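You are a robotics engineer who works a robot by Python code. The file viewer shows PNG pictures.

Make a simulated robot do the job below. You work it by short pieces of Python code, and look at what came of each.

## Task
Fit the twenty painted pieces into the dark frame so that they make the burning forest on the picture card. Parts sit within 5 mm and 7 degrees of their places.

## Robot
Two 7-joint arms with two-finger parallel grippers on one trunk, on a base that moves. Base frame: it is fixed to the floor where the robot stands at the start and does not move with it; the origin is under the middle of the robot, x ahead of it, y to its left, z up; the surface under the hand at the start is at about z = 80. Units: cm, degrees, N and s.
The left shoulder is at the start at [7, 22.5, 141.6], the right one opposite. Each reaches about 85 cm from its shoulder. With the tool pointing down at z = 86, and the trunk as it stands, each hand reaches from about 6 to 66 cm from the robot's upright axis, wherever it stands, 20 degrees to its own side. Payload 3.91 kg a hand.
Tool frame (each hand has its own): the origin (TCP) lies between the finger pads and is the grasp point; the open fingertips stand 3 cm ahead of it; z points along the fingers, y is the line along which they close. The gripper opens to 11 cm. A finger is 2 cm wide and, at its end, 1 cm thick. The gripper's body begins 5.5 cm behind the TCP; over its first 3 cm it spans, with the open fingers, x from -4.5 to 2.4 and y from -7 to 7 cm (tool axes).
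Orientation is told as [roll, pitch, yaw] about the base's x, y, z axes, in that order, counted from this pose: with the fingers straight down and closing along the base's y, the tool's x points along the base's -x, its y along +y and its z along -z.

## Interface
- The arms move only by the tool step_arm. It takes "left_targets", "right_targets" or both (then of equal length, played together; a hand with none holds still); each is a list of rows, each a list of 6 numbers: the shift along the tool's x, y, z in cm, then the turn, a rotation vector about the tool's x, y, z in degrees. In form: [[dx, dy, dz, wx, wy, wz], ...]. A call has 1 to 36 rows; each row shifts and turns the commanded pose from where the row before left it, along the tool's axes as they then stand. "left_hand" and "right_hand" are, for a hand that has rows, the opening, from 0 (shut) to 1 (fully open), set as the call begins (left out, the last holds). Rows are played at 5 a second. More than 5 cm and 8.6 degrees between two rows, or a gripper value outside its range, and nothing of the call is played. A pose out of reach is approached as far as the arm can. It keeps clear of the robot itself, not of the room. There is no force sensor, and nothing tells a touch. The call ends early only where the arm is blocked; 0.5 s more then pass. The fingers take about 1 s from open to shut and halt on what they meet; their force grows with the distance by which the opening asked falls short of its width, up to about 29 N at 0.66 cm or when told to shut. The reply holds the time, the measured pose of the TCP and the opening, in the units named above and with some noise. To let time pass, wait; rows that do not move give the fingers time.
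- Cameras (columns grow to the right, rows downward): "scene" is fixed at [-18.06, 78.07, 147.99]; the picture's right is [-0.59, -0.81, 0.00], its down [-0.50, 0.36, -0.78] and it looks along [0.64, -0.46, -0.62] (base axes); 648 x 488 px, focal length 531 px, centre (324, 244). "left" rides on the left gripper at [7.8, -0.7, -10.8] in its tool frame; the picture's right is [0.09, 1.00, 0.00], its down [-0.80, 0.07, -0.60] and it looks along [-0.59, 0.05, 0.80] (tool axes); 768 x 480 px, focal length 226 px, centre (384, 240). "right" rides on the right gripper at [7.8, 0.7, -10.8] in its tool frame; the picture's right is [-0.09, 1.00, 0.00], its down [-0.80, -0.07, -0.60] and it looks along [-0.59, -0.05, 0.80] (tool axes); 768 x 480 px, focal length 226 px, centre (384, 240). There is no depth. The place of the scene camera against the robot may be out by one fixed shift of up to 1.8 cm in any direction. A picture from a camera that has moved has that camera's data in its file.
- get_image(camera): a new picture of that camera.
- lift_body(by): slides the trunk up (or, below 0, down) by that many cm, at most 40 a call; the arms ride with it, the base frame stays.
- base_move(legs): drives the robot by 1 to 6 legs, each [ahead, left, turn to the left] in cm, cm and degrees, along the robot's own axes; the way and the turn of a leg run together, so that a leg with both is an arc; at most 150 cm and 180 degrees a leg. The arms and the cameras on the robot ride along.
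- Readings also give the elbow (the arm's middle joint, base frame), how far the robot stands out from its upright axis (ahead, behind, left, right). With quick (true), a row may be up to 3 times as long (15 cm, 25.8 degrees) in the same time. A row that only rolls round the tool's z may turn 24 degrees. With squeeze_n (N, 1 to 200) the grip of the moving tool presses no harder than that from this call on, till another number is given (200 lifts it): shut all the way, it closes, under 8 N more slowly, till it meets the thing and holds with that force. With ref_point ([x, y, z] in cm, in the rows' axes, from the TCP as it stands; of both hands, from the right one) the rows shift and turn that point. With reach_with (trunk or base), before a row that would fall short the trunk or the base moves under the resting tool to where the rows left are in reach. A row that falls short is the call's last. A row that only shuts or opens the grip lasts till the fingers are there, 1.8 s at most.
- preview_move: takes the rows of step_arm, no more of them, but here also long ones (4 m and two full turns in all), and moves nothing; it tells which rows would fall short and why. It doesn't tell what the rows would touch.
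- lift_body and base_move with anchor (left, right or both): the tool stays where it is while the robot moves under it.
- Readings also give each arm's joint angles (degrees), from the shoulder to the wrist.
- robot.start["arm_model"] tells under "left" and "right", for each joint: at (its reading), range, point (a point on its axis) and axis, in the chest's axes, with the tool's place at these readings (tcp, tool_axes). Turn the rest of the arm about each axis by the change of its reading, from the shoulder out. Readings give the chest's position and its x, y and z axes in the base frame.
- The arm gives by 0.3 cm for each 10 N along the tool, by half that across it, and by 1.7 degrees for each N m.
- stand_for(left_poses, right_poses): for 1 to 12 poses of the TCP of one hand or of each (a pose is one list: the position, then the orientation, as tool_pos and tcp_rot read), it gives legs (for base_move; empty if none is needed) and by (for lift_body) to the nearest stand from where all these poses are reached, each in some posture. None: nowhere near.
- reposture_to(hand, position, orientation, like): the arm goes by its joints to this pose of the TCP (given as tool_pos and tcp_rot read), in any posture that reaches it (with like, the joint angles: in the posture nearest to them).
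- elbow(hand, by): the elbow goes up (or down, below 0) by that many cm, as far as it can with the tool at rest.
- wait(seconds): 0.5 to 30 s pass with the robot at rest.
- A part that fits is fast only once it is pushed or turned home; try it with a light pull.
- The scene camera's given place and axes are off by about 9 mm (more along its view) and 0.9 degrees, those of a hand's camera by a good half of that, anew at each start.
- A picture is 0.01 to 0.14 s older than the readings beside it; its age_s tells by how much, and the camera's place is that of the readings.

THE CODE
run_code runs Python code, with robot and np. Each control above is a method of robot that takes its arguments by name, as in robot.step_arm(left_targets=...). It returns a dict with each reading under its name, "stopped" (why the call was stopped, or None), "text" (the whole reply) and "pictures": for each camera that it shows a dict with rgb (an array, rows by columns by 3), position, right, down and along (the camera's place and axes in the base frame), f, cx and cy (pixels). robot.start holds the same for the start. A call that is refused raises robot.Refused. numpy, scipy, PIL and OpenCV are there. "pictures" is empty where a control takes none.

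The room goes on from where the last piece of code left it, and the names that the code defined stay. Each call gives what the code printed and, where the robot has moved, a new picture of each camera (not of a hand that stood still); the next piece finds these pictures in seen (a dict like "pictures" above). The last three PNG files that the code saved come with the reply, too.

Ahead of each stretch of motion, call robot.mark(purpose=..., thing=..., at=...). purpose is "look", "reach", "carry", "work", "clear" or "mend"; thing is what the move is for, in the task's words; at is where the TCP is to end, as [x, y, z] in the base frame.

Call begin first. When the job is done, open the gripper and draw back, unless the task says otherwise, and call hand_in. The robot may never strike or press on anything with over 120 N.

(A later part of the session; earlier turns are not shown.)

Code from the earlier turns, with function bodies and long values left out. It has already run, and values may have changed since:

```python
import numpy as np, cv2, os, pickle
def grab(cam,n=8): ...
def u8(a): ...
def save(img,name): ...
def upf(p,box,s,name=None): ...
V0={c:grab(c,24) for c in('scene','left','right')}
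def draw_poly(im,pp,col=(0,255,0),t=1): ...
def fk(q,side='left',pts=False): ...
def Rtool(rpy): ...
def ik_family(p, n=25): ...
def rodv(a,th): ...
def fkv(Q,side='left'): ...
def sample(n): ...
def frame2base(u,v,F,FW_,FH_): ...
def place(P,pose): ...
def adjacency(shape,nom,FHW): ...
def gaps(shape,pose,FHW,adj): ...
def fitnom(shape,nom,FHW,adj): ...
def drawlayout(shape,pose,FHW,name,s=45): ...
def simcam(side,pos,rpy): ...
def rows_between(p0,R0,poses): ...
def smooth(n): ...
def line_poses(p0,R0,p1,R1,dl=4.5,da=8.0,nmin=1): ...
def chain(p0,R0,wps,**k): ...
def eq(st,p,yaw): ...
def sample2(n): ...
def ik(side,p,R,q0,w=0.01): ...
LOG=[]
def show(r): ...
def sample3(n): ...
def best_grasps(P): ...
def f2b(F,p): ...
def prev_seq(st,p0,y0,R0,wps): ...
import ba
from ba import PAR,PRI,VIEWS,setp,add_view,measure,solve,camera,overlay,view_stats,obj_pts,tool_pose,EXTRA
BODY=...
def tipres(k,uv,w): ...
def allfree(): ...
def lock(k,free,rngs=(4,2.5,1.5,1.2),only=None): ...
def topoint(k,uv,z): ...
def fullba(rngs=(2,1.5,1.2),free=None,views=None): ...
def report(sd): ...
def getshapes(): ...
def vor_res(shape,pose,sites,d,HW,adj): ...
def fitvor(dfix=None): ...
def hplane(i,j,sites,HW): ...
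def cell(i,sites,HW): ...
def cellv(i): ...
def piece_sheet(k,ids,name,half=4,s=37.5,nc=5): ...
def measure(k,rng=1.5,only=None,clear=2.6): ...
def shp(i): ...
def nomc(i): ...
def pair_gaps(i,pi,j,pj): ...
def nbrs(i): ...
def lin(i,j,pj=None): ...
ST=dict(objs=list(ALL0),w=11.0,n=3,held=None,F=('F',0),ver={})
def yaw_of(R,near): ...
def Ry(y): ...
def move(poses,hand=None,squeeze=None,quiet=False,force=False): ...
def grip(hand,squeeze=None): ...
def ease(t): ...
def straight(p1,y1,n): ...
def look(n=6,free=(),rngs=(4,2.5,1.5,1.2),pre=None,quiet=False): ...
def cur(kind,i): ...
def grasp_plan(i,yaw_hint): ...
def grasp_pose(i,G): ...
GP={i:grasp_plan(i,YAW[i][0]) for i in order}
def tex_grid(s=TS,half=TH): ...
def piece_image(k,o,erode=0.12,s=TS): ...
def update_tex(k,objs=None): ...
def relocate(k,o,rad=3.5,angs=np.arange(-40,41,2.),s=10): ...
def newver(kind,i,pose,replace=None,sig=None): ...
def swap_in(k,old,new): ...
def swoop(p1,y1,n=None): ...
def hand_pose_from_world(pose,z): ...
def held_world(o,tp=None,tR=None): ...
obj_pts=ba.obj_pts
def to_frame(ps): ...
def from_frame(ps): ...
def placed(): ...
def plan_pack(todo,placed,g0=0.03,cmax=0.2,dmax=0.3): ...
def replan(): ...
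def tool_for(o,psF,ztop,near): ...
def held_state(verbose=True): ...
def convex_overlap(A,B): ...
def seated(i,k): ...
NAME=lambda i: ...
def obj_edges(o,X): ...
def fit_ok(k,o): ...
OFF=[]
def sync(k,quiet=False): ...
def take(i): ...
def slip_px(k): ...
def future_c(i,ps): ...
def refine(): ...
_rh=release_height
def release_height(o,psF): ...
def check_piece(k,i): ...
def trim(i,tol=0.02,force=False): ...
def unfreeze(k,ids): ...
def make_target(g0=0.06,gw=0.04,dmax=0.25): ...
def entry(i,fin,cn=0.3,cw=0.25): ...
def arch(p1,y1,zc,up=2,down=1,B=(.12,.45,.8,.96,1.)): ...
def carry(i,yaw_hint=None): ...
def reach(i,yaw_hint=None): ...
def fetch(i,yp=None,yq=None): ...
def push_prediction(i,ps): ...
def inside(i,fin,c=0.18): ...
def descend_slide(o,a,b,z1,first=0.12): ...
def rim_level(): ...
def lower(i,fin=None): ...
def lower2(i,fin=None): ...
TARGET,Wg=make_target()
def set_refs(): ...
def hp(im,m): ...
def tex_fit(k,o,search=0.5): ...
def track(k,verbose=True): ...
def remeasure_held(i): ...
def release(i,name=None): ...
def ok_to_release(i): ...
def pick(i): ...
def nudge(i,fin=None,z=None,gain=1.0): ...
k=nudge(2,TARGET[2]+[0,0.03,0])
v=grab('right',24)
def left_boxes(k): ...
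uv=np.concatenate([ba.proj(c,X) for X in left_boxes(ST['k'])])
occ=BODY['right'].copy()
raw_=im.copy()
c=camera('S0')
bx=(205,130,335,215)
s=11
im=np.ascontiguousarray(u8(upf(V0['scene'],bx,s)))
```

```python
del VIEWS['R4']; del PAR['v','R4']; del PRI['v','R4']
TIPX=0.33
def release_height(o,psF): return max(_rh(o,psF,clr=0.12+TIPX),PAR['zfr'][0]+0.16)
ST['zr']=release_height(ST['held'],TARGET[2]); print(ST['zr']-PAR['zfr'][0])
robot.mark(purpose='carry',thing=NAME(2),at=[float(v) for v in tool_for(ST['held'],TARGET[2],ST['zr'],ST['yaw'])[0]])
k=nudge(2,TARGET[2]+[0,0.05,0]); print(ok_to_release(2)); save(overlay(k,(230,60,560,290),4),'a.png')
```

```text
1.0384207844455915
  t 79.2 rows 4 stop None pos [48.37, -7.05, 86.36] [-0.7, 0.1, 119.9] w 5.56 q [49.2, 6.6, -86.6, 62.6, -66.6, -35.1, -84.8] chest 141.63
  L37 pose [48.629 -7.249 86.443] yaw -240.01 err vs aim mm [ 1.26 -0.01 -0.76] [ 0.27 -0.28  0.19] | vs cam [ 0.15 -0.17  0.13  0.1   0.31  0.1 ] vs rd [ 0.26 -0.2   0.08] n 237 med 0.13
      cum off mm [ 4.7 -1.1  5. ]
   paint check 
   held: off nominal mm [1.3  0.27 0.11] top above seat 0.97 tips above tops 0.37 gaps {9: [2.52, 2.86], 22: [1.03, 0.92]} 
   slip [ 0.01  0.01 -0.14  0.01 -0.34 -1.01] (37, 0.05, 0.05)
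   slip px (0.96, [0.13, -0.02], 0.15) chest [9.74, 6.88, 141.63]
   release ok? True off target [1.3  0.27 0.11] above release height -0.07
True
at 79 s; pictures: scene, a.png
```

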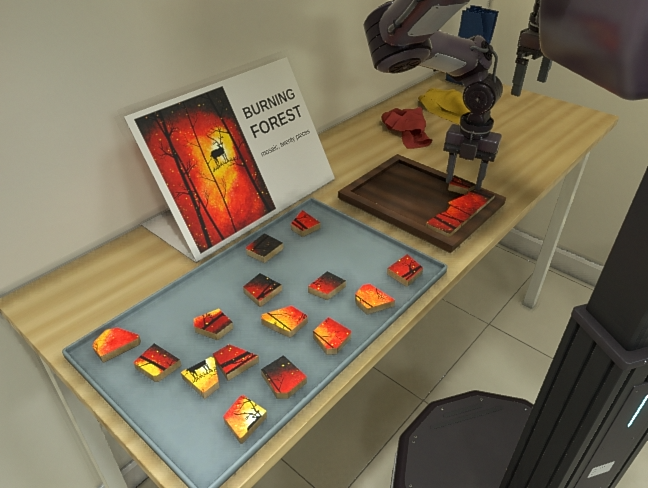

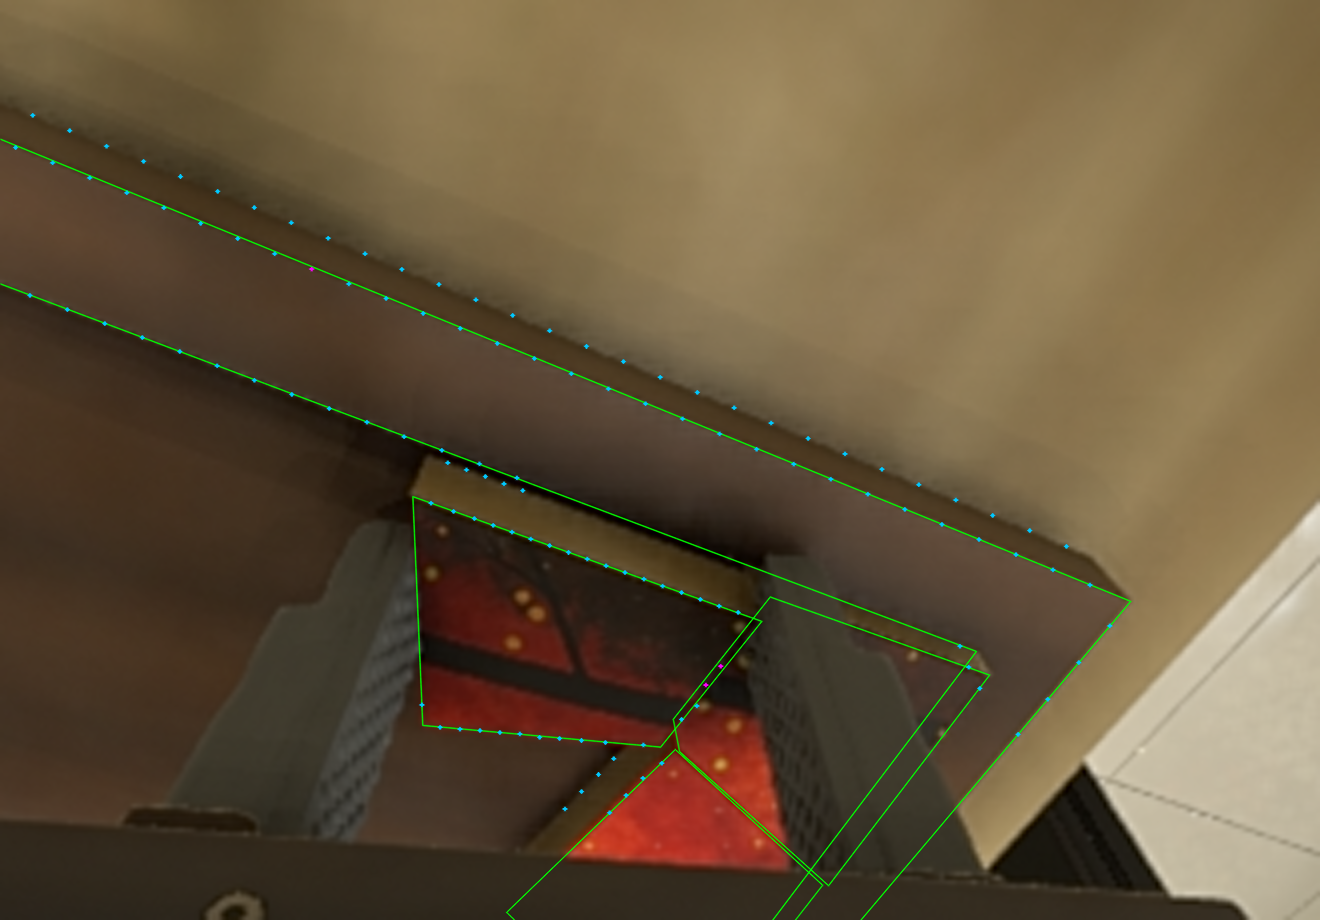

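```python
free_off=[o for o in OFF if o[0]=='L34'][0][1]; print(free_off,ST['off'])
p,y=tool_for(ST['held'],TARGET[2]+[0,0.05,0],ST['zr'],ST['yaw']); q=p+(ST['off']-free_off); print((q-ST['p'])*10)
move([(ST['p']+(q-ST['p'])*t,y) for t in(.3,.75,1,1)]); k=remeasure_held(2); print(ok_to_release(2))
```

```text
[ 0.05418128 -0.17277697  0.15596786] [ 0.47264602 -0.10946586  0.5024628 ]
[2.97042712 0.66749373 4.20941907]
  t 80.1 rows 4 stop None pos [48.17, -7.04, 86.34] [-0.2, 0.2, 119.9] w 5.58 q [49.2, 7.1, -86.5, 63.3, -66.6, -34.8, -84.7] chest 141.53
  L38 pose [48.401 -6.885 86.545] yaw -240.07 err vs aim mm [-5.26  2.97 -3.19] [-0.18  0.06  0.05] | vs cam [ 0.22  0.23  0.03 -0.    0.31 -0.03] vs rd [0.23 0.15 0.2 ] n 211 med 0.11
      cum off mm [-0.5  1.9  1.8]
   paint check 
   held: off nominal mm [-0.09  4.16  0.12] top above seat 1.07 tips above tops 0.48 gaps {9: [0.55, 0.89], 22: [4.93, 4.81]} 
   slip [ 0.01 -0.01 -0.07  0.01 -0.31 -0.96] (47, 0.14, 0.04)
   slip px (0.95, [0.17, -0.01], 0.21) chest [9.68, 6.73, 141.53]
   release ok? False off target [-0.09  4.16  0.12] above release height 0.03
False
at 80 s; pictures: scene
```

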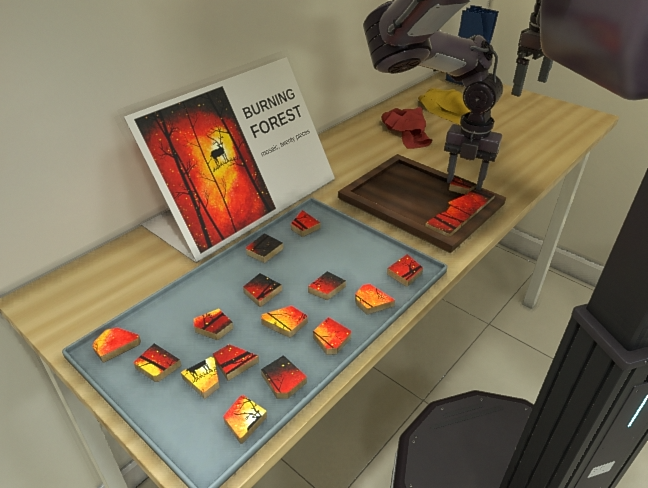

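```python
save(overlay('L38',(0,0,600,340),2.6),'a.png')
vs=grab('scene',16)
def shift_between(a,b,box):
    x0,y0,x1,y1=box; f=lambda v:(lambda g:cv2.GaussianBlur(g,(0,0),.7)-cv2.GaussianBlur(g,(0,0),2.5))(np.log(v['rgb'].mean(2)+15).astype(np.float32))
    m=np.zeros(a['rgb'].shape[:2],np.uint8); m[y0:y1,x0:x1]=1
    cc,Wm=cv2.findTransformECC(f(a),f(b),np.eye(2,3,dtype=np.float32),cv2.MOTION_TRANSLATION,(3,60,1e-5),m,1); return round(cc,2),Wm[:,2].round(2)
for nm,bx in(('frame far-left',(332,183,362,206)),('frame far-right',(385,150,415,168)),('frame near-left',(435,238,465,257)),('frame near-right',(496,190,512,212)),('tray corner',(430,255,452,282)),('card',(130,110,170,150))):
    print(nm,shift_between(V0['scene'],vs,bx))
save(np.hstack([upf(V0['scene'],(330,145,515,260),4),upf(vs,(330,145,515,260),4)]),'b.png')
print([(k,(tool_pose(k)[0]-VIEWS[k]['rd']['left_tool_pos']).round(2),VIEWS[k]['rd']['robot x, y, heading']) for k in('L33','L34','L35','L36','L37','L38')])
```

```text
frame far-left (1.0, array([0.02, 0.03], dtype=float32))
frame far-right (1.0, array([0.04, 0.07], dtype=float32))
frame near-left (0.99, array([0.04, 0.02], dtype=float32))
frame near-right (0.98, array([0.09, 0.04], dtype=float32))
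tray corner (0.95, array([-0.35, -0.18], dtype=float32))
card (1.0, array([-0.01,  0.01], dtype=float32))
[('L33', array([ 0.11, -0.04,  0.03]), [9.57, 7.04, -17.8]), ('L34', array([ 0.41, -0.22,  0.19]), [9.56, 7.04, -17.8]), ('L35', array([ 0.27, -0.2 ,  0.09]), [9.57, 7.04, -17.8]), ('L36', array([ 0.26, -0.2 ,  0.08]), [9.56, 7.04, -17.8]), ('L37', array([ 0.26, -0.2 ,  0.08]), [9.56, 7.04, -17.8]), ('L38', array([0.23, 0.15, 0.2 ]), [9.55, 7.03, -17.9])]
at 80 s; pictures: a.png, b.png
```

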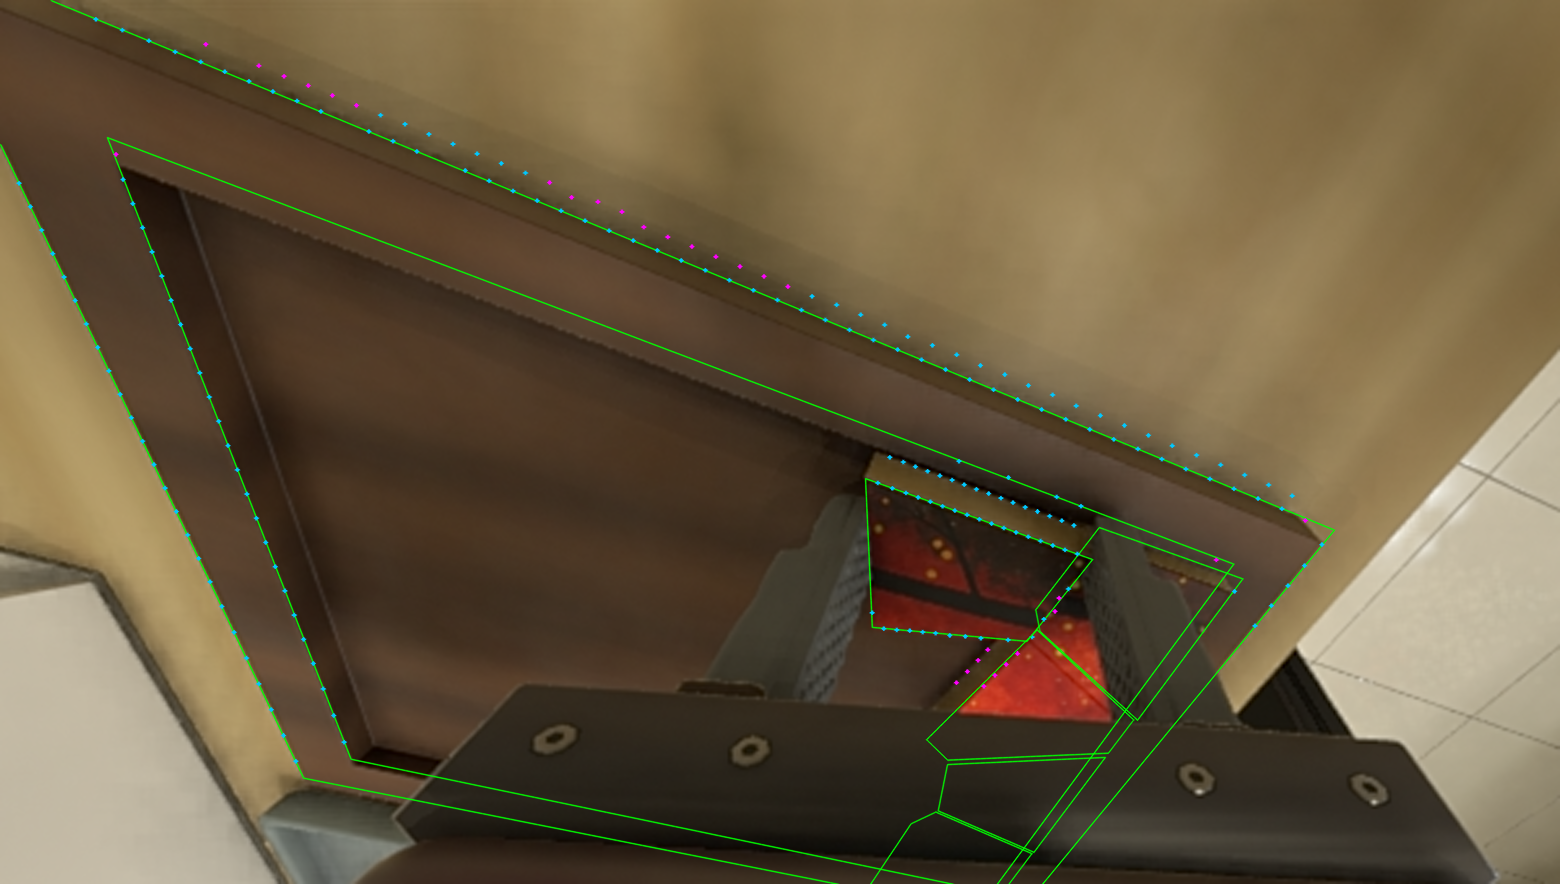

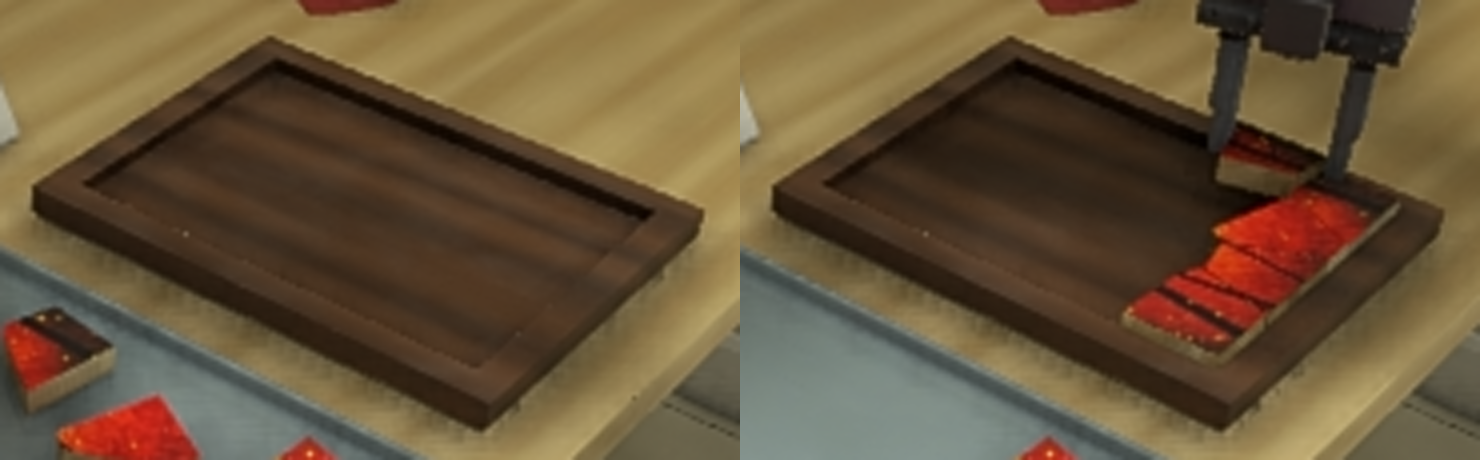

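```python
def vpred(k):
    ks=[q for q in VIEWS if q.startswith('L') and q!=k and q not in('L0','L2')]
    def feats(q): 
        y=np.radians(yaw_of(VIEWS[q]['tR'],0)); return [1,np.cos(y),np.sin(y)]
    A=np.array([feats(q) for q in ks]); B=np.array([PAR['v',q] for q in ks])
    return np.array(feats(k))@np.linalg.solve(A.T@A+0.3*np.eye(3),A.T@B)
def score(k):
    s=0
    for o,M in VIEWS[k]['meas'].items():
        r_=ba.edge_res(camera(k,tool=o[0]=='h'),obj_pts(o),M); s+=(M[:,4]*np.exp(-0.5*(r_/0.35)**2)).sum()*(1.5 if o[0]=='F' else 1)
    return s
def multilock(k,free,rngs):
    mu=vpred(k); PRI['v',k]=(mu.copy(),PRI['v',k][1]); keep={f:PAR[f].copy() for f in free}; res=[]
    for d in([0,0],[.17,0],[-.17,0],[0,.17],[0,-.17]):
        for f in free: PAR[f][:]=keep[f]
        PAR['v',k][:]=mu; PAR['v',k][:2]+=d
        lock(k,[('v',k)]+list(free),rngs); res.append((score(k),PAR['v',k].copy(),{f:PAR[f].copy() for f in free}))
    b=max(res,key=lambda a:a[0]); PAR['v',k][:]=b[1]
    for f in free: PAR[f][:]=b[2][f]
    lock(k,[('v',k)]+list(free),(1.2,)); return [round(a[0]) for a in res]
def look(n=6,free=(),rngs=(3,2,1.2),pre=None,quiet=False):
    ST['n']+=1; k='L%d'%ST['n']; v=grab('left',n); v['occ']=BODY['left']; v['rd']=LOG[-1]
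    add_view(k,v,ST['objs'],ST['w'],sig=(.13,.13,.11,.2,.2,.25))
    sc=multilock(k,list(free),rngs); ST['k']=k; sync(k,quiet)
    if min(sc)<0.9*max(sc): print('      starts',sc)
    return k
print(vpred('L38').round(2),multilock('L38',[ST['held']],(3,2,1.2))); sync('L38'); track('L38'); held_state(); ok=ok_to_release(2)
save(overlay('L38',(0,0,600,340),2.6),'a.png')
```

```text
[ 0.14 -0.18  0.04  0.04  0.3   0.07] [244, 243, 243, 180, 243]
  L38 pose [48.493 -7.347 86.55 ] yaw -240.01 err vs aim mm [-4.33 -1.64 -3.14] [-0.09  0.07  0.11] | vs cam [ 0.32 -0.23  0.04  0.09  0.32  0.04] vs rd [ 0.32 -0.31  0.21] n 226 med 0.12
      cum off mm [ 0.4 -2.7  1.9]
   paint check 
   held: off nominal mm [-0.16 -0.43  0.18] top above seat 1.07 tips above tops 0.48 gaps {9: [1.22, 1.53], 22: [0.36, 0.18]} 
   slip [ 0.01 -0.02 -0.07  0.01 -0.37 -1.15] (32, 0.04, 0.03)
   release ok? True off target [-0.16 -0.43  0.18] above release height 0.03
at 80 s; pictures: a.png
```

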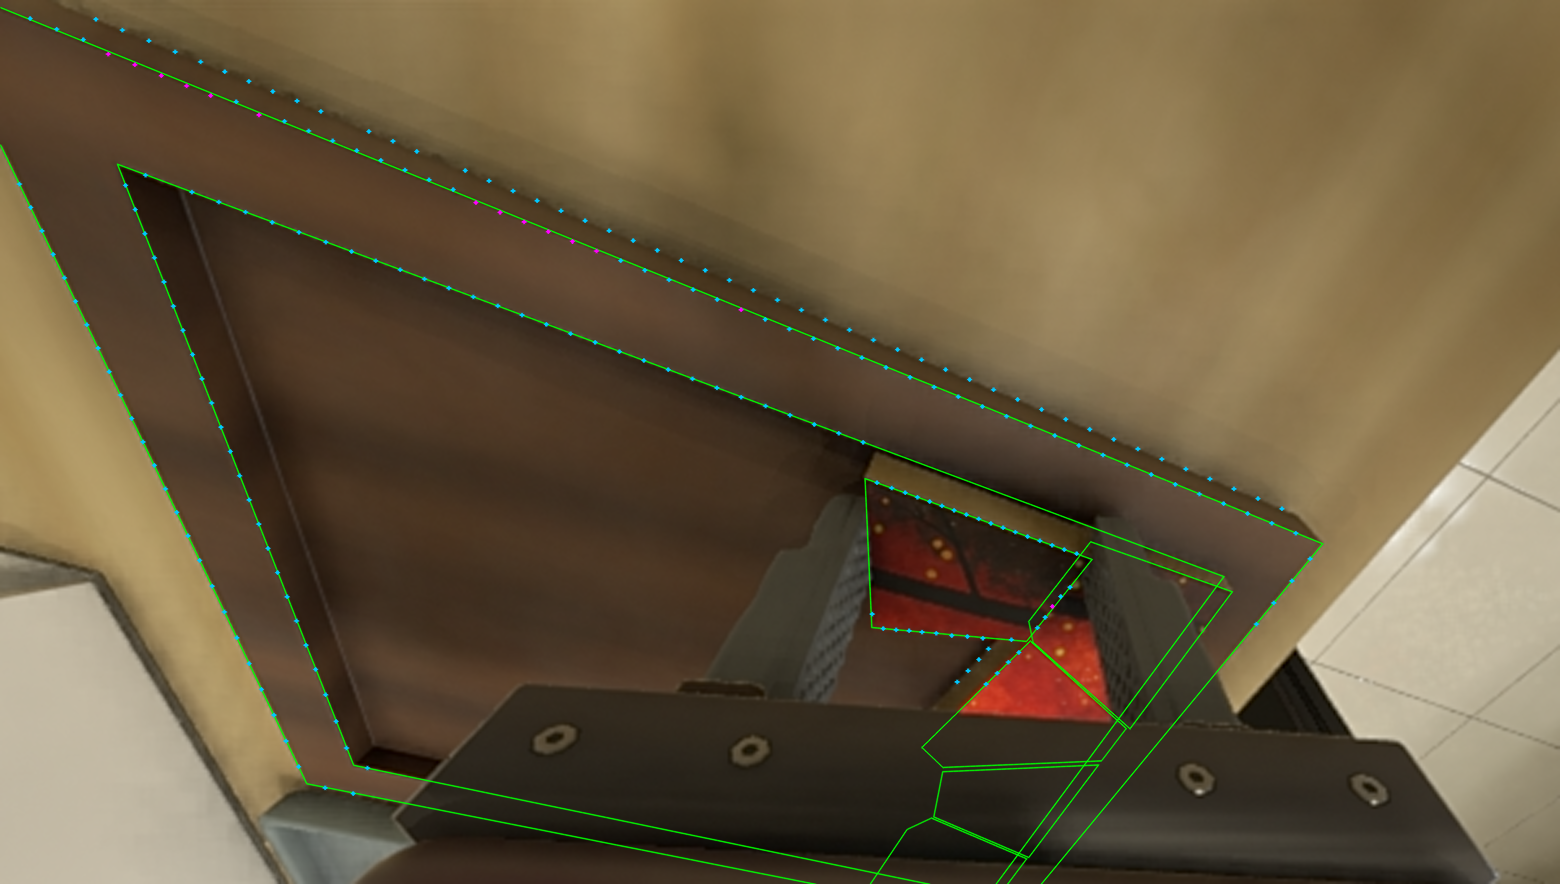

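```python
def ok_to_release(i):
    ps,z,g=held_state(False); d=ps-TARGET[i]; walls=[min(v) for j,v in g.items() if j>=20]
    need=0.5 if z>rim_level()-0.1 else (0.1 if z>rim_level()-0.25 else -0.6)
    ok=np.hypot(*d[:2])<0.24 and abs(d[2])<2 and z-ST['zr']<0.22 and (not walls or min(walls)>need) and ST['slip'] is not None and ST['slip'][2]<0.7
    print('   release ok?',ok,'off target',(d*[10,10,1]).round(2),'above release height %.2f'%(z-ST['zr'])); return ok
k=nudge(2,TARGET[2]+[0,0.07,0],z=ST['zr']-0.02)
if ok_to_release(2): k=release(2)
save(overlay(k,(230,60,560,290),4),'a.png')
```

```text
t 81.0 rows 4 stop None pos [48.17, -6.94, 86.37] [-0.2, 0.2, 119.9] w 5.58 q [49.1, 7.2, -86.5, 63.4, -66.5, -34.7, -84.8] chest 141.54
  L39 pose [48.482 -7.217 86.491] yaw -239.99 err vs aim mm [ 0.06  0.2  -0.06] [-0.1   0.07  0.2 ] | vs cam [ 0.19 -0.12  0.03  0.09  0.43  0.07] vs rd [ 0.31 -0.28  0.12] n 253 med 0.15
      cum off mm [ 0.5 -2.5  1.8]
   paint check 
   held: off nominal mm [-0.05  0.79  0.22] top above seat 1.01 tips above tops 0.42 gaps {9: [1.15, 1.44], 22: [1.6, 1.39]} 
   slip [ 0.01 -0.01 -0.05  0.01 -0.35 -1.04] (46, 0.14, 0.04)
   slip px (0.95, [0.18, -0.01], 0.23) chest [9.66, 6.73, 141.54]
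   release ok? True off target [-0.05  0.79  0.22] above release height -0.03
  t 81.8 rows 1 stop None pos [48.18, -6.99, 86.41] [-0.2, 0.1, 119.5] w 6.58 q [49.2, 7.1, -86.6, 63.2, -66.6, -34.6, -85.0] chest 141.54
  L40 pose [48.463 -7.265 86.506] yaw -240.36 err vs aim mm [-0.19 -0.48  0.15] [ 0.07 -0.04 -0.37] | vs cam [ 0.12 -0.17  0.02  0.12  0.22  0.02] vs rd [ 0.28 -0.27  0.1 ] n 241 med 0.18
      cum off mm [ 0.3 -3.   2. ]
   paint check 9:[ 0.5  0.1 -0.5]* 2:[0.4 0.2 0. ]*
   SEATED 2 off nominal mm [ 0.    1.1  -0.18] gaps {9: [0.64, 0.9], 22: [1.71, 1.9]} dz,tilt [ 0.13  0.89 -0.36] +- [0.34 2.36 2.01] (35, 0.25, 0.2)
at 82 s; pictures: scene, left, a.png
```

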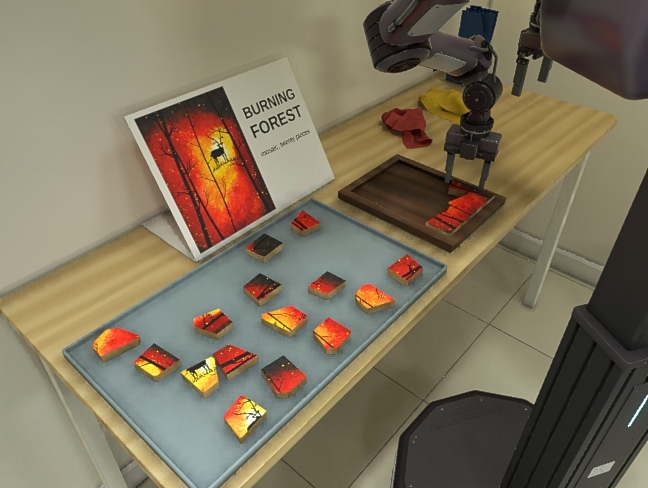

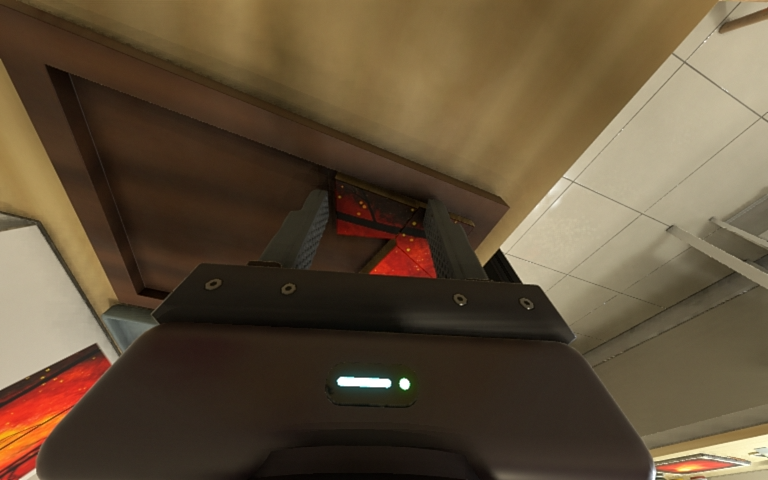

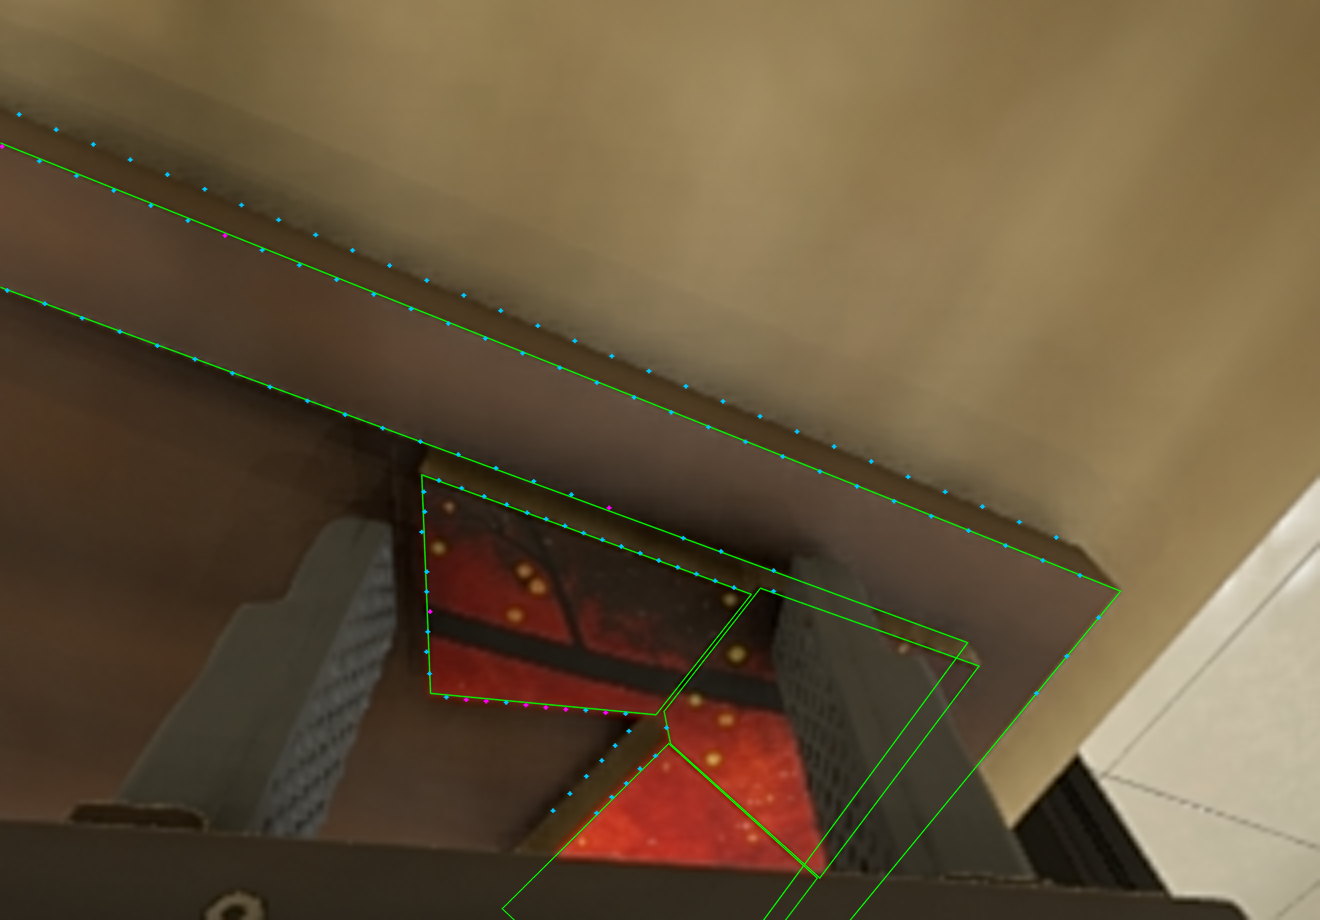

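```python
DEPTH=0.25
def pick(i):
    p,y=grasp_pose(i,GP[i]); move(swoop(p,y)+[(p,y)])
    k=look(n=4); o=cur('t',i)
    if not fit_ok(k,o): check_piece(k,i)
    p,y=grasp_pose(i,GP[i]); d=p-ST['p']; print('   trim mm',(d*10).round(2),round(y-ST['yaw'],2))
    assert np.linalg.norm(d)<0.8
    if d[2]<-0.09 or d[2]>0.15 or np.hypot(*d[:2])>0.25:
        q=ST['p']+d*0.7; move([((ST['p']+q)/2,y)]+[(q,y)]*4,hand=0,squeeze=12)
    else: grip(0,12)
    if ST['w']>GP[i]['w']+0.1: grip(0,12)
    o=cur('t',i); o2=newver('t',i,PAR[o],o)
    k=look(free=[o2],rngs=(5,3,2,1.2)); h=hand_pose_from_world(PAR[o2],PAR['ztray'][0])
    print('   gripped: w %.2f (plan %.2f) true depth %.2f shift'%(ST['w'],GP[i]['w'],h[3]+3+TIPX),(PAR[o2]-PAR[o]).round(2),view_stats(k).get(o2))
    assert abs(ST['w']-GP[i]['w'])<0.3 and fit_ok(k,o2) and 0.08<h[3]+3<0.6
    take(i); return k
def aim(i):
    """target of piece i; kept 1.2 mm off a wall when it has to be let go above the rim"""
    fin=TARGET[i]
    if ST['held'] is not None and release_height(ST['held'],fin)>rim_level()-0.25 and any(j>=20 for j in nbrs(i)): fin=inside(i,fin,0.12)
    return fin
def put(i):
    fin=aim(i); k=lower(i,fin)
    if ST['two']: return k
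    if ok_to_release(i): save(overlay(k,(230,60,560,290),3),'a.png'); k=release(i)
    save(overlay(k,(230,60,560,290),3),'b.png'); return k
refine(); fetch(0)
```

```text
model T [1.648] ztray [82.153] zrim [82.231] zfr [83.07] Fdim [25.964 19.53   1.978  0.8  ] tile [26.009 19.508] he [ 0.43  0.09  0.47 -0.34  0.15 -0.25  0.   -0.25 -0.68]
  t 87.4 rows 25 stop None pos [49.26, 74.44, 86.0] [0.1, -0.2, -86.9] w 6.48 q [21.0, 60.7, -96.7, 10.5, -22.8, 48.9, 6.9] chest 141.39
  L41 pose [49.387 74.385 86.227] yaw -86.90 err vs aim mm [ 0.47  5.43 -2.75] [ 0.02 -0.29 -0.1 ] | vs cam [-0.09  0.05  0.09  0.19 -0.11 -0.01] vs rd [ 0.13 -0.05  0.23] n 126 med 0.15
      cum off mm [ 0.6  2.6 -0.8]
   piece 0 match 0.86 [0.1 0.  0. ] (44, 0.18, 0.02) 
  t 89.1 rows 6 stop None pos [48.96, 73.71, 84.85] [0.1, -0.2, -86.9] w 6.48 q [19.5, 59.3, -99.6, 10.4, -16.6, 48.9, 13.4] chest 141.51
  L42 pose [49.121 73.771 84.925] yaw -86.89 err vs aim mm [-2.24 -0.71  0.25] [ 0.01 -0.31 -0.14] | vs cam [ 0.02  0.05  0.14  0.13 -0.01 -0.1 ] vs rd [0.16 0.06 0.08] n 143 med 0.15
      cum off mm [-1.6  1.9 -0.7]
   trim mm [ 2.24  0.71 -0.25] 0.14
  t 90.6 rows 1 stop None pos [48.94, 73.97, 84.86] [-0.1, -0.4, -86.5] w 4.88 q [19.7, 59.7, -101.9, 11.0, -14.2, 49.4, 16.6] chest 141.32
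  L43 pose [49.174 73.828 84.911] yaw -86.60 err vs aim mm [ 0.53  0.57 -0.15] [-0.03  0.36  0.3 ] | vs cam [-0.03  0.08 -0.    0.23  0.05 -0.05] vs rd [ 0.23 -0.14  0.05] n 140 med 0.15
      cum off mm [-1.1  2.4 -0.8]
   gripped: w 4.88 (plan 4.95) true depth 0.57 shift [-0.19  0.04  0.39] (39, 0.18, 0.03)
  t 96.3 rows 27 stop None pos [47.8, -1.65, 87.96] [-0.1, 0.1, -92.4] w 4.88 q [47.6, 18.1, -84.2, 77.4, -70.3, -36.7, 66.1] chest 141.54
  L44 pose [47.993 -1.632 88.023] yaw -92.49 err vs aim mm [-1.7  -2.63  1.94] [ 0.06  0.14 -0.13] | vs cam [ 0.04  0.08 -0.05 -0.19  0.   -0.14] vs rd [0.19 0.02 0.06] n 284 med 0.18
      cum off mm [-2.8 -0.2  1.1]
   held: off nominal mm [2.05 2.27 0.01] top above seat 2.19 tips above tops 1.95 gaps {2: [1.8, 1.6], 9: [4.21, 4.27], 14: [1.51, 1.65]} 
   slip [-0.02  0.02  0.14  0.    0.14  0.2 ] (37, 0.11, 0.05)
   slip px (0.92, [-0.01, -0.12], 0.13) chest [9.81, 6.67, 141.54]
at 96 s; pictures: scene, left, a.png, b.png
```

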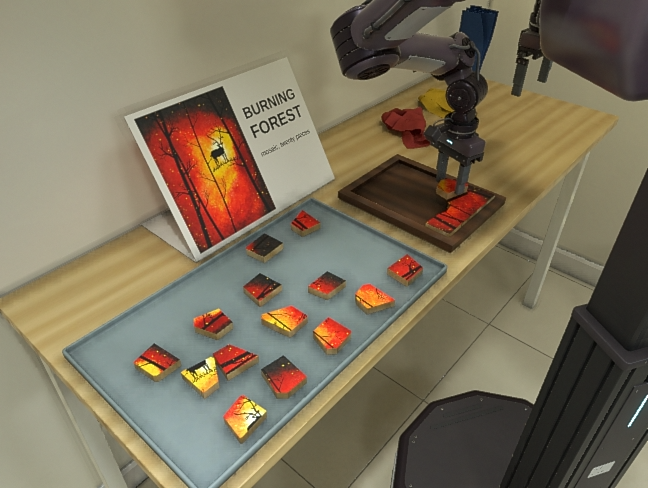

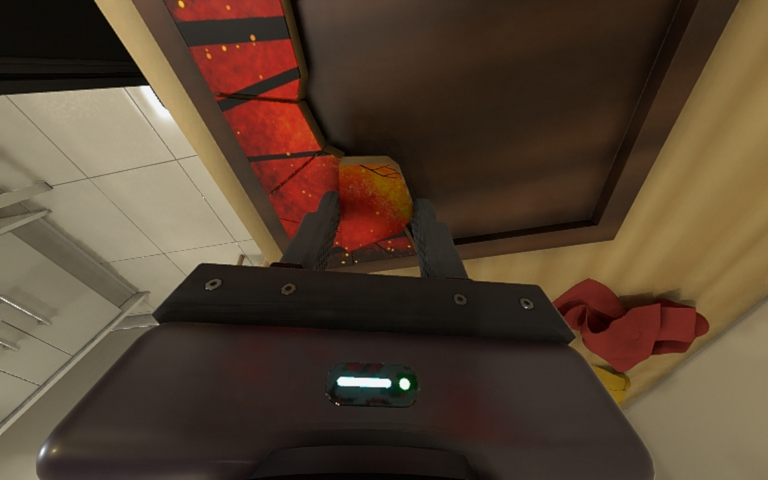

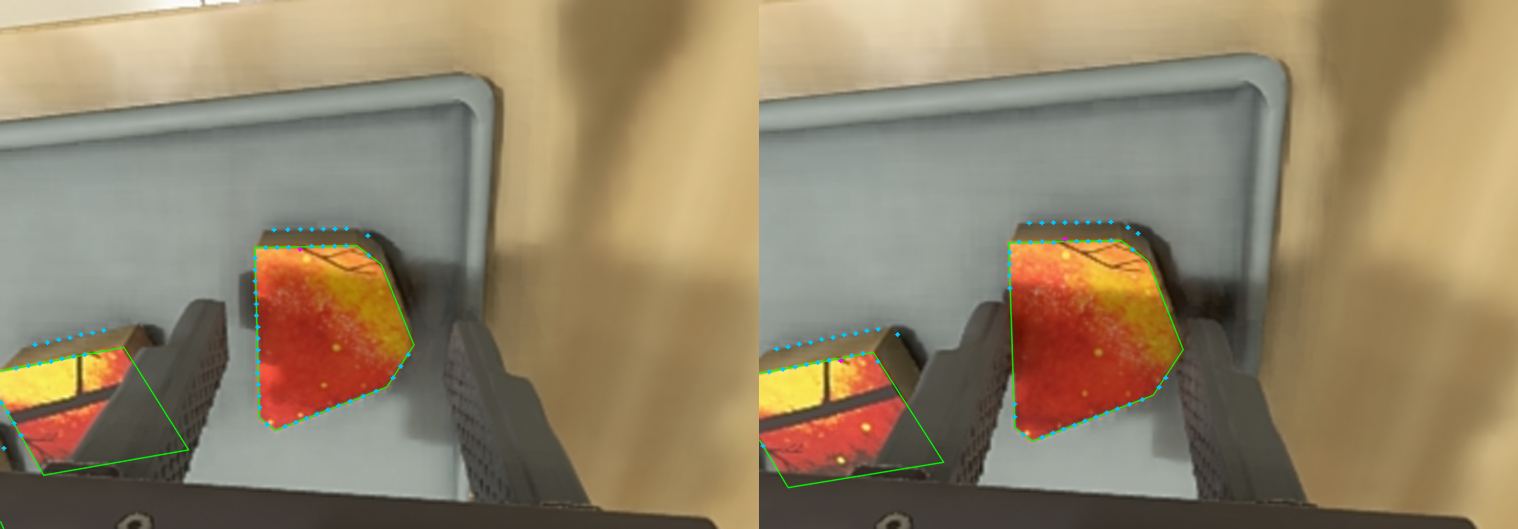

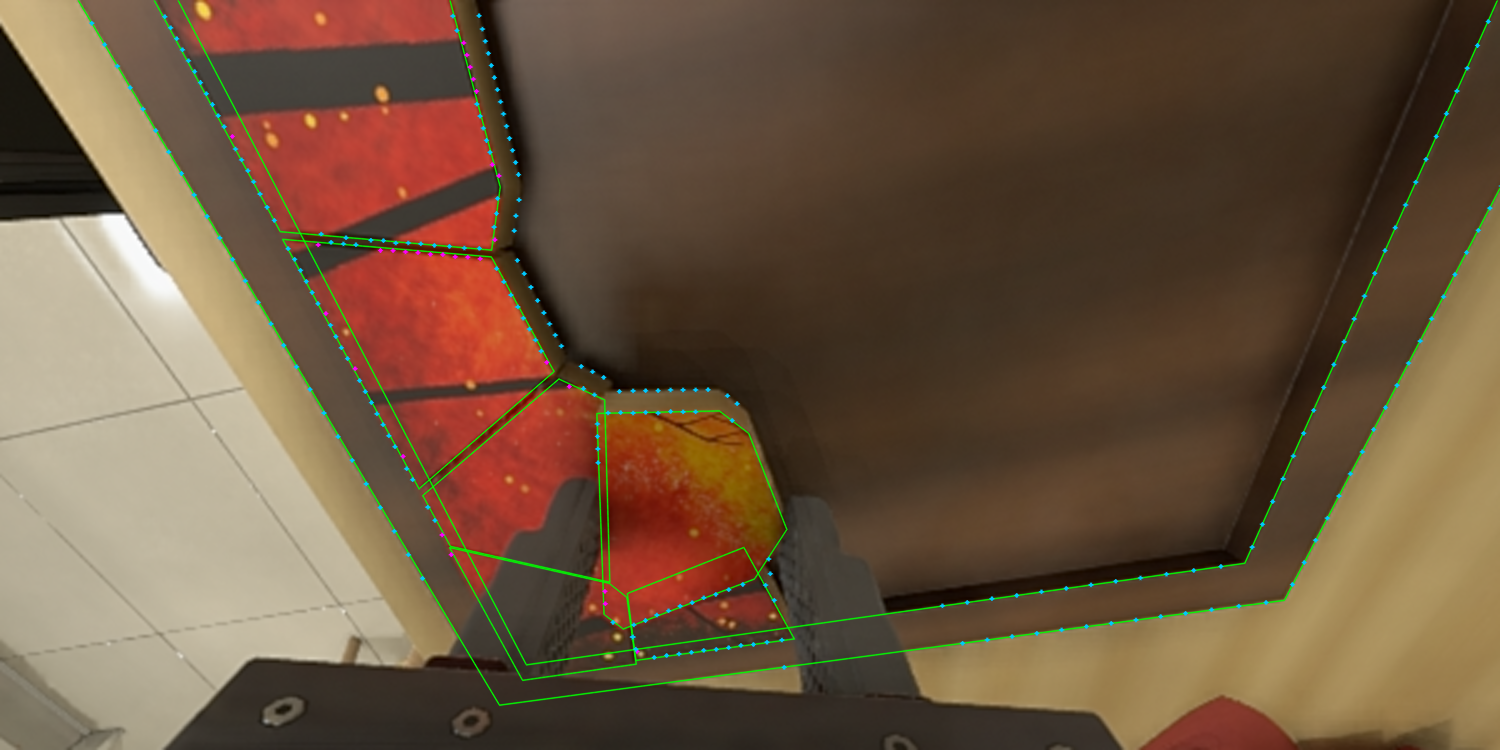

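```python
track(ST['k']); held_state(); k=put(0)
```

```text
paint check 14:[-0.5  0.4 -0.3]* 1:[ 0.1 -0.2 -0.2] 8:[ 0.1  0.2 -0. ] 2:[-0.2  0.2 -0.5]
   held: off nominal mm [2.06 2.29 0.03] top above seat 2.20 tips above tops 1.95 gaps {2: [1.82, 1.6], 9: [4.23, 4.29], 14: [2.11, 1.95]} 
   slip [-0.02  0.02  0.17  0.    0.14  0.19] (37, 0.12, 0.05)
   plan: entry [4.  4.7 0. ] wall 90.0  drop 0.69 rim level 0.76
  t 98.4 rows 10 stop None pos [47.8, -1.87, 86.38] [0.3, 0.0, -92.3] w 4.88 q [46.5, 17.2, -85.3, 74.9, -66.9, -37.1, 63.6] chest 141.54
  L45 pose [47.752 -1.893 86.429] yaw -92.49 err vs aim mm [-0.7   0.72 -0.91] [-0.15 -0.25  0.04] | vs cam [-0.03  0.1   0.03 -0.05  0.03 -0.23] vs rd [-0.05 -0.02  0.05] n 288 med 0.17
      cum off mm [-3.5  0.5  0.2]
   paint check 1:[ 0.1 -0.1 -0.2] 8:[0.1 0.1 0.1] 2:[-0.2  0.  -0.1] 14:[-0.3  0.2 -0.4]
   held: off nominal mm [-0.78  0.15  0.33] top above seat 0.60 tips above tops 0.36 gaps {2: [0.52, 0.07], 9: [0.76, 0.77], 14: [0.12, -0.35]} 
   slip [-0.02  0.01  0.46 -0.    0.09  0.38] (38, 0.14, 0.13)
   slip px (0.93, [0.01, -0.1], 0.1) chest [9.81, 6.67, 141.54]
   release ok? True off target [-0.46  0.76  0.33] above release height -0.09
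  t 99.2 rows 1 stop None pos [47.8, -1.88, 86.41] [0.2, 0.0, -92.3] w 5.91 q [46.6, 17.1, -85.2, 74.9, -67.0, -37.0, 63.7] chest 141.54
  L46 pose [47.749 -1.902 86.459] yaw -92.49 err vs aim mm [-0.03 -0.09  0.3 ] [ 0.02  0.03 -0.  ] | vs cam [-0.04  0.1   0.03 -0.06  0.02 -0.23] vs rd [-0.05 -0.02  0.05] n 301 med 0.16
      cum off mm [-3.5  0.4  0.5]
   paint check 1:[ 0.1 -0.1 -0.2] 8:[0.1 0.2 0.1] 9:[-0.8  0.5  0.2]* 2:[-0.3  0.1 -0. ] 14:[-0.4  0.3 -0.3]* 0:[-0.3  0.1 -0. ]
   SEATED 0 off nominal mm [-0.43  0.63 -0.06] gaps {2: [0.82, 0.67], 9: [1.42, 1.52], 14: [0.67, 0.32]} dz,tilt [-0.04 -0.98 -0.62] +- [0.14 0.35 1.33] (20, 0.25, 0.05)
at 99 s; pictures: scene, left, a.png, b.png
```

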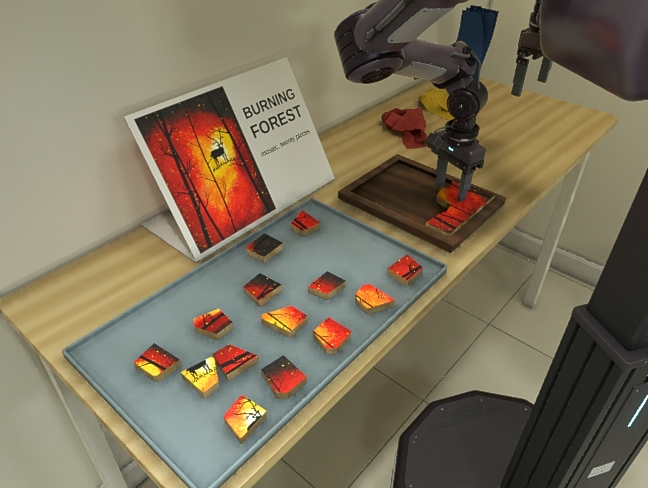

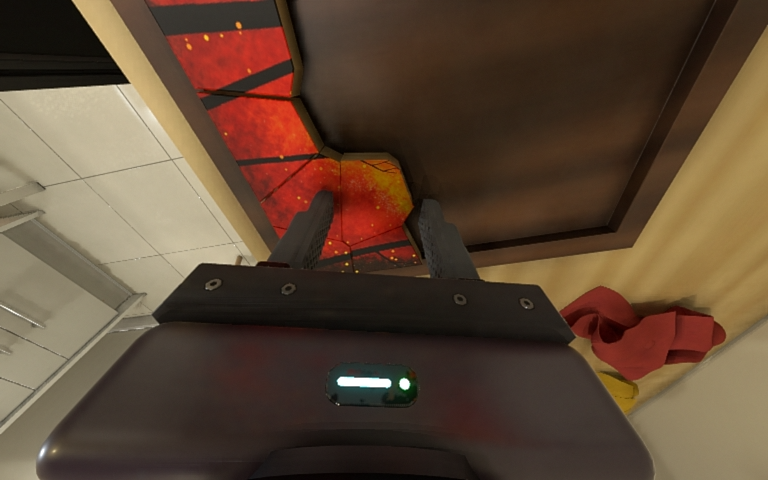

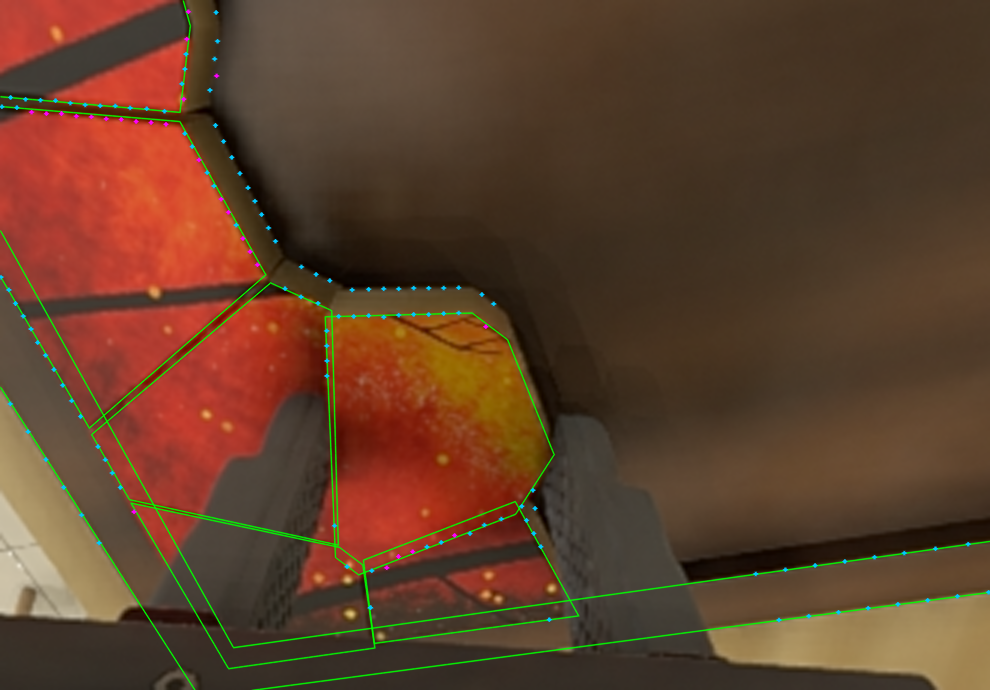

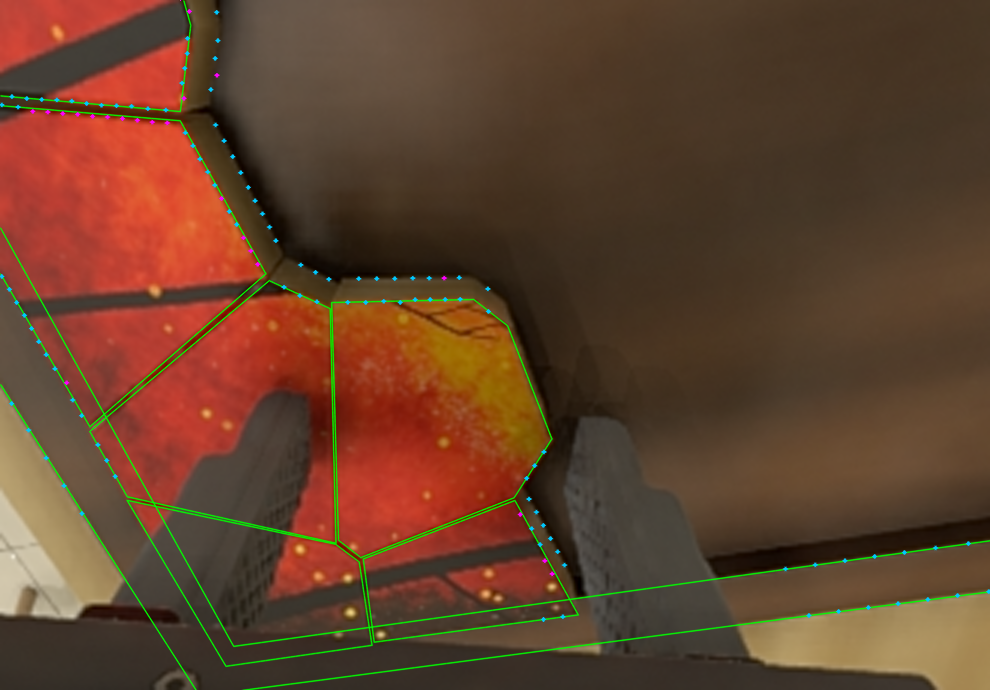

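```python
import inspect
print(placed())
```

```text
{1: array([-10.8064473 ,   1.72867701,   0.28376312]), 8: array([-10.07937315,   6.98855024,   0.24699365]), 2: array([-5.42283882, -7.85156636, -0.24372181]), 0: array([-5.42188267, -3.23077157, -0.05733442]), 9: array([-10.80011961,  -7.22851642,   0.53674713]), 14: array([-9.69971249, -2.52455422, -0.32057668])}
at 99 s; pictures: none, as the robot has not moved
```

```python
refine(); fetch(18)
```

```text
model T [1.65] ztray [82.143] zrim [82.224] zfr [83.056] Fdim [25.975 19.521  1.976  0.8  ] tile [26.009 19.502] he [ 0.43  0.09  0.47 -0.34  0.14 -0.24  0.   -0.35 -0.65]
  t 103.7 rows 18 stop None pos [32.49, 32.94, 86.48] [0.1, 0.2, 5.6] w 6.48 q [7.1, 80.5, -81.5, 117.8, -19.3, -36.2, 123.8] chest 141.38
  L47 pose [32.616 32.796 86.594] yaw 5.70 err vs aim mm [-1.43 -1.94  1.02] [ 0.12  0.22 -0.02] | vs cam [-0.21 -0.04 -0.02  0.04  0.1  -0.15] vs rd [ 0.13 -0.14  0.11] n 545 med 0.27
      cum off mm [-4.6 -1.4  1.6]
      starts [325, 222, 325, 325, 325]
   piece 18 match 0.80 [-3.2  4.  27. ] (60, 0.26, 0.25) MOVED
  L47 pose [32.625 32.789 86.594] yaw 5.71 err vs aim mm [-1.33 -2.01  1.01] [ 0.13  0.22 -0.01] | vs cam [-0.2  -0.05 -0.02  0.04  0.1  -0.13] vs rd [ 0.14 -0.15  0.11] n 517 med 0.28
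      cum off mm [-4.5 -1.5  1.6]
   now [  29.52125741   36.75722087 -145.71865142] (32, 0.25, 0.34)
at 104 s; pictures: scene, left, a.png
```

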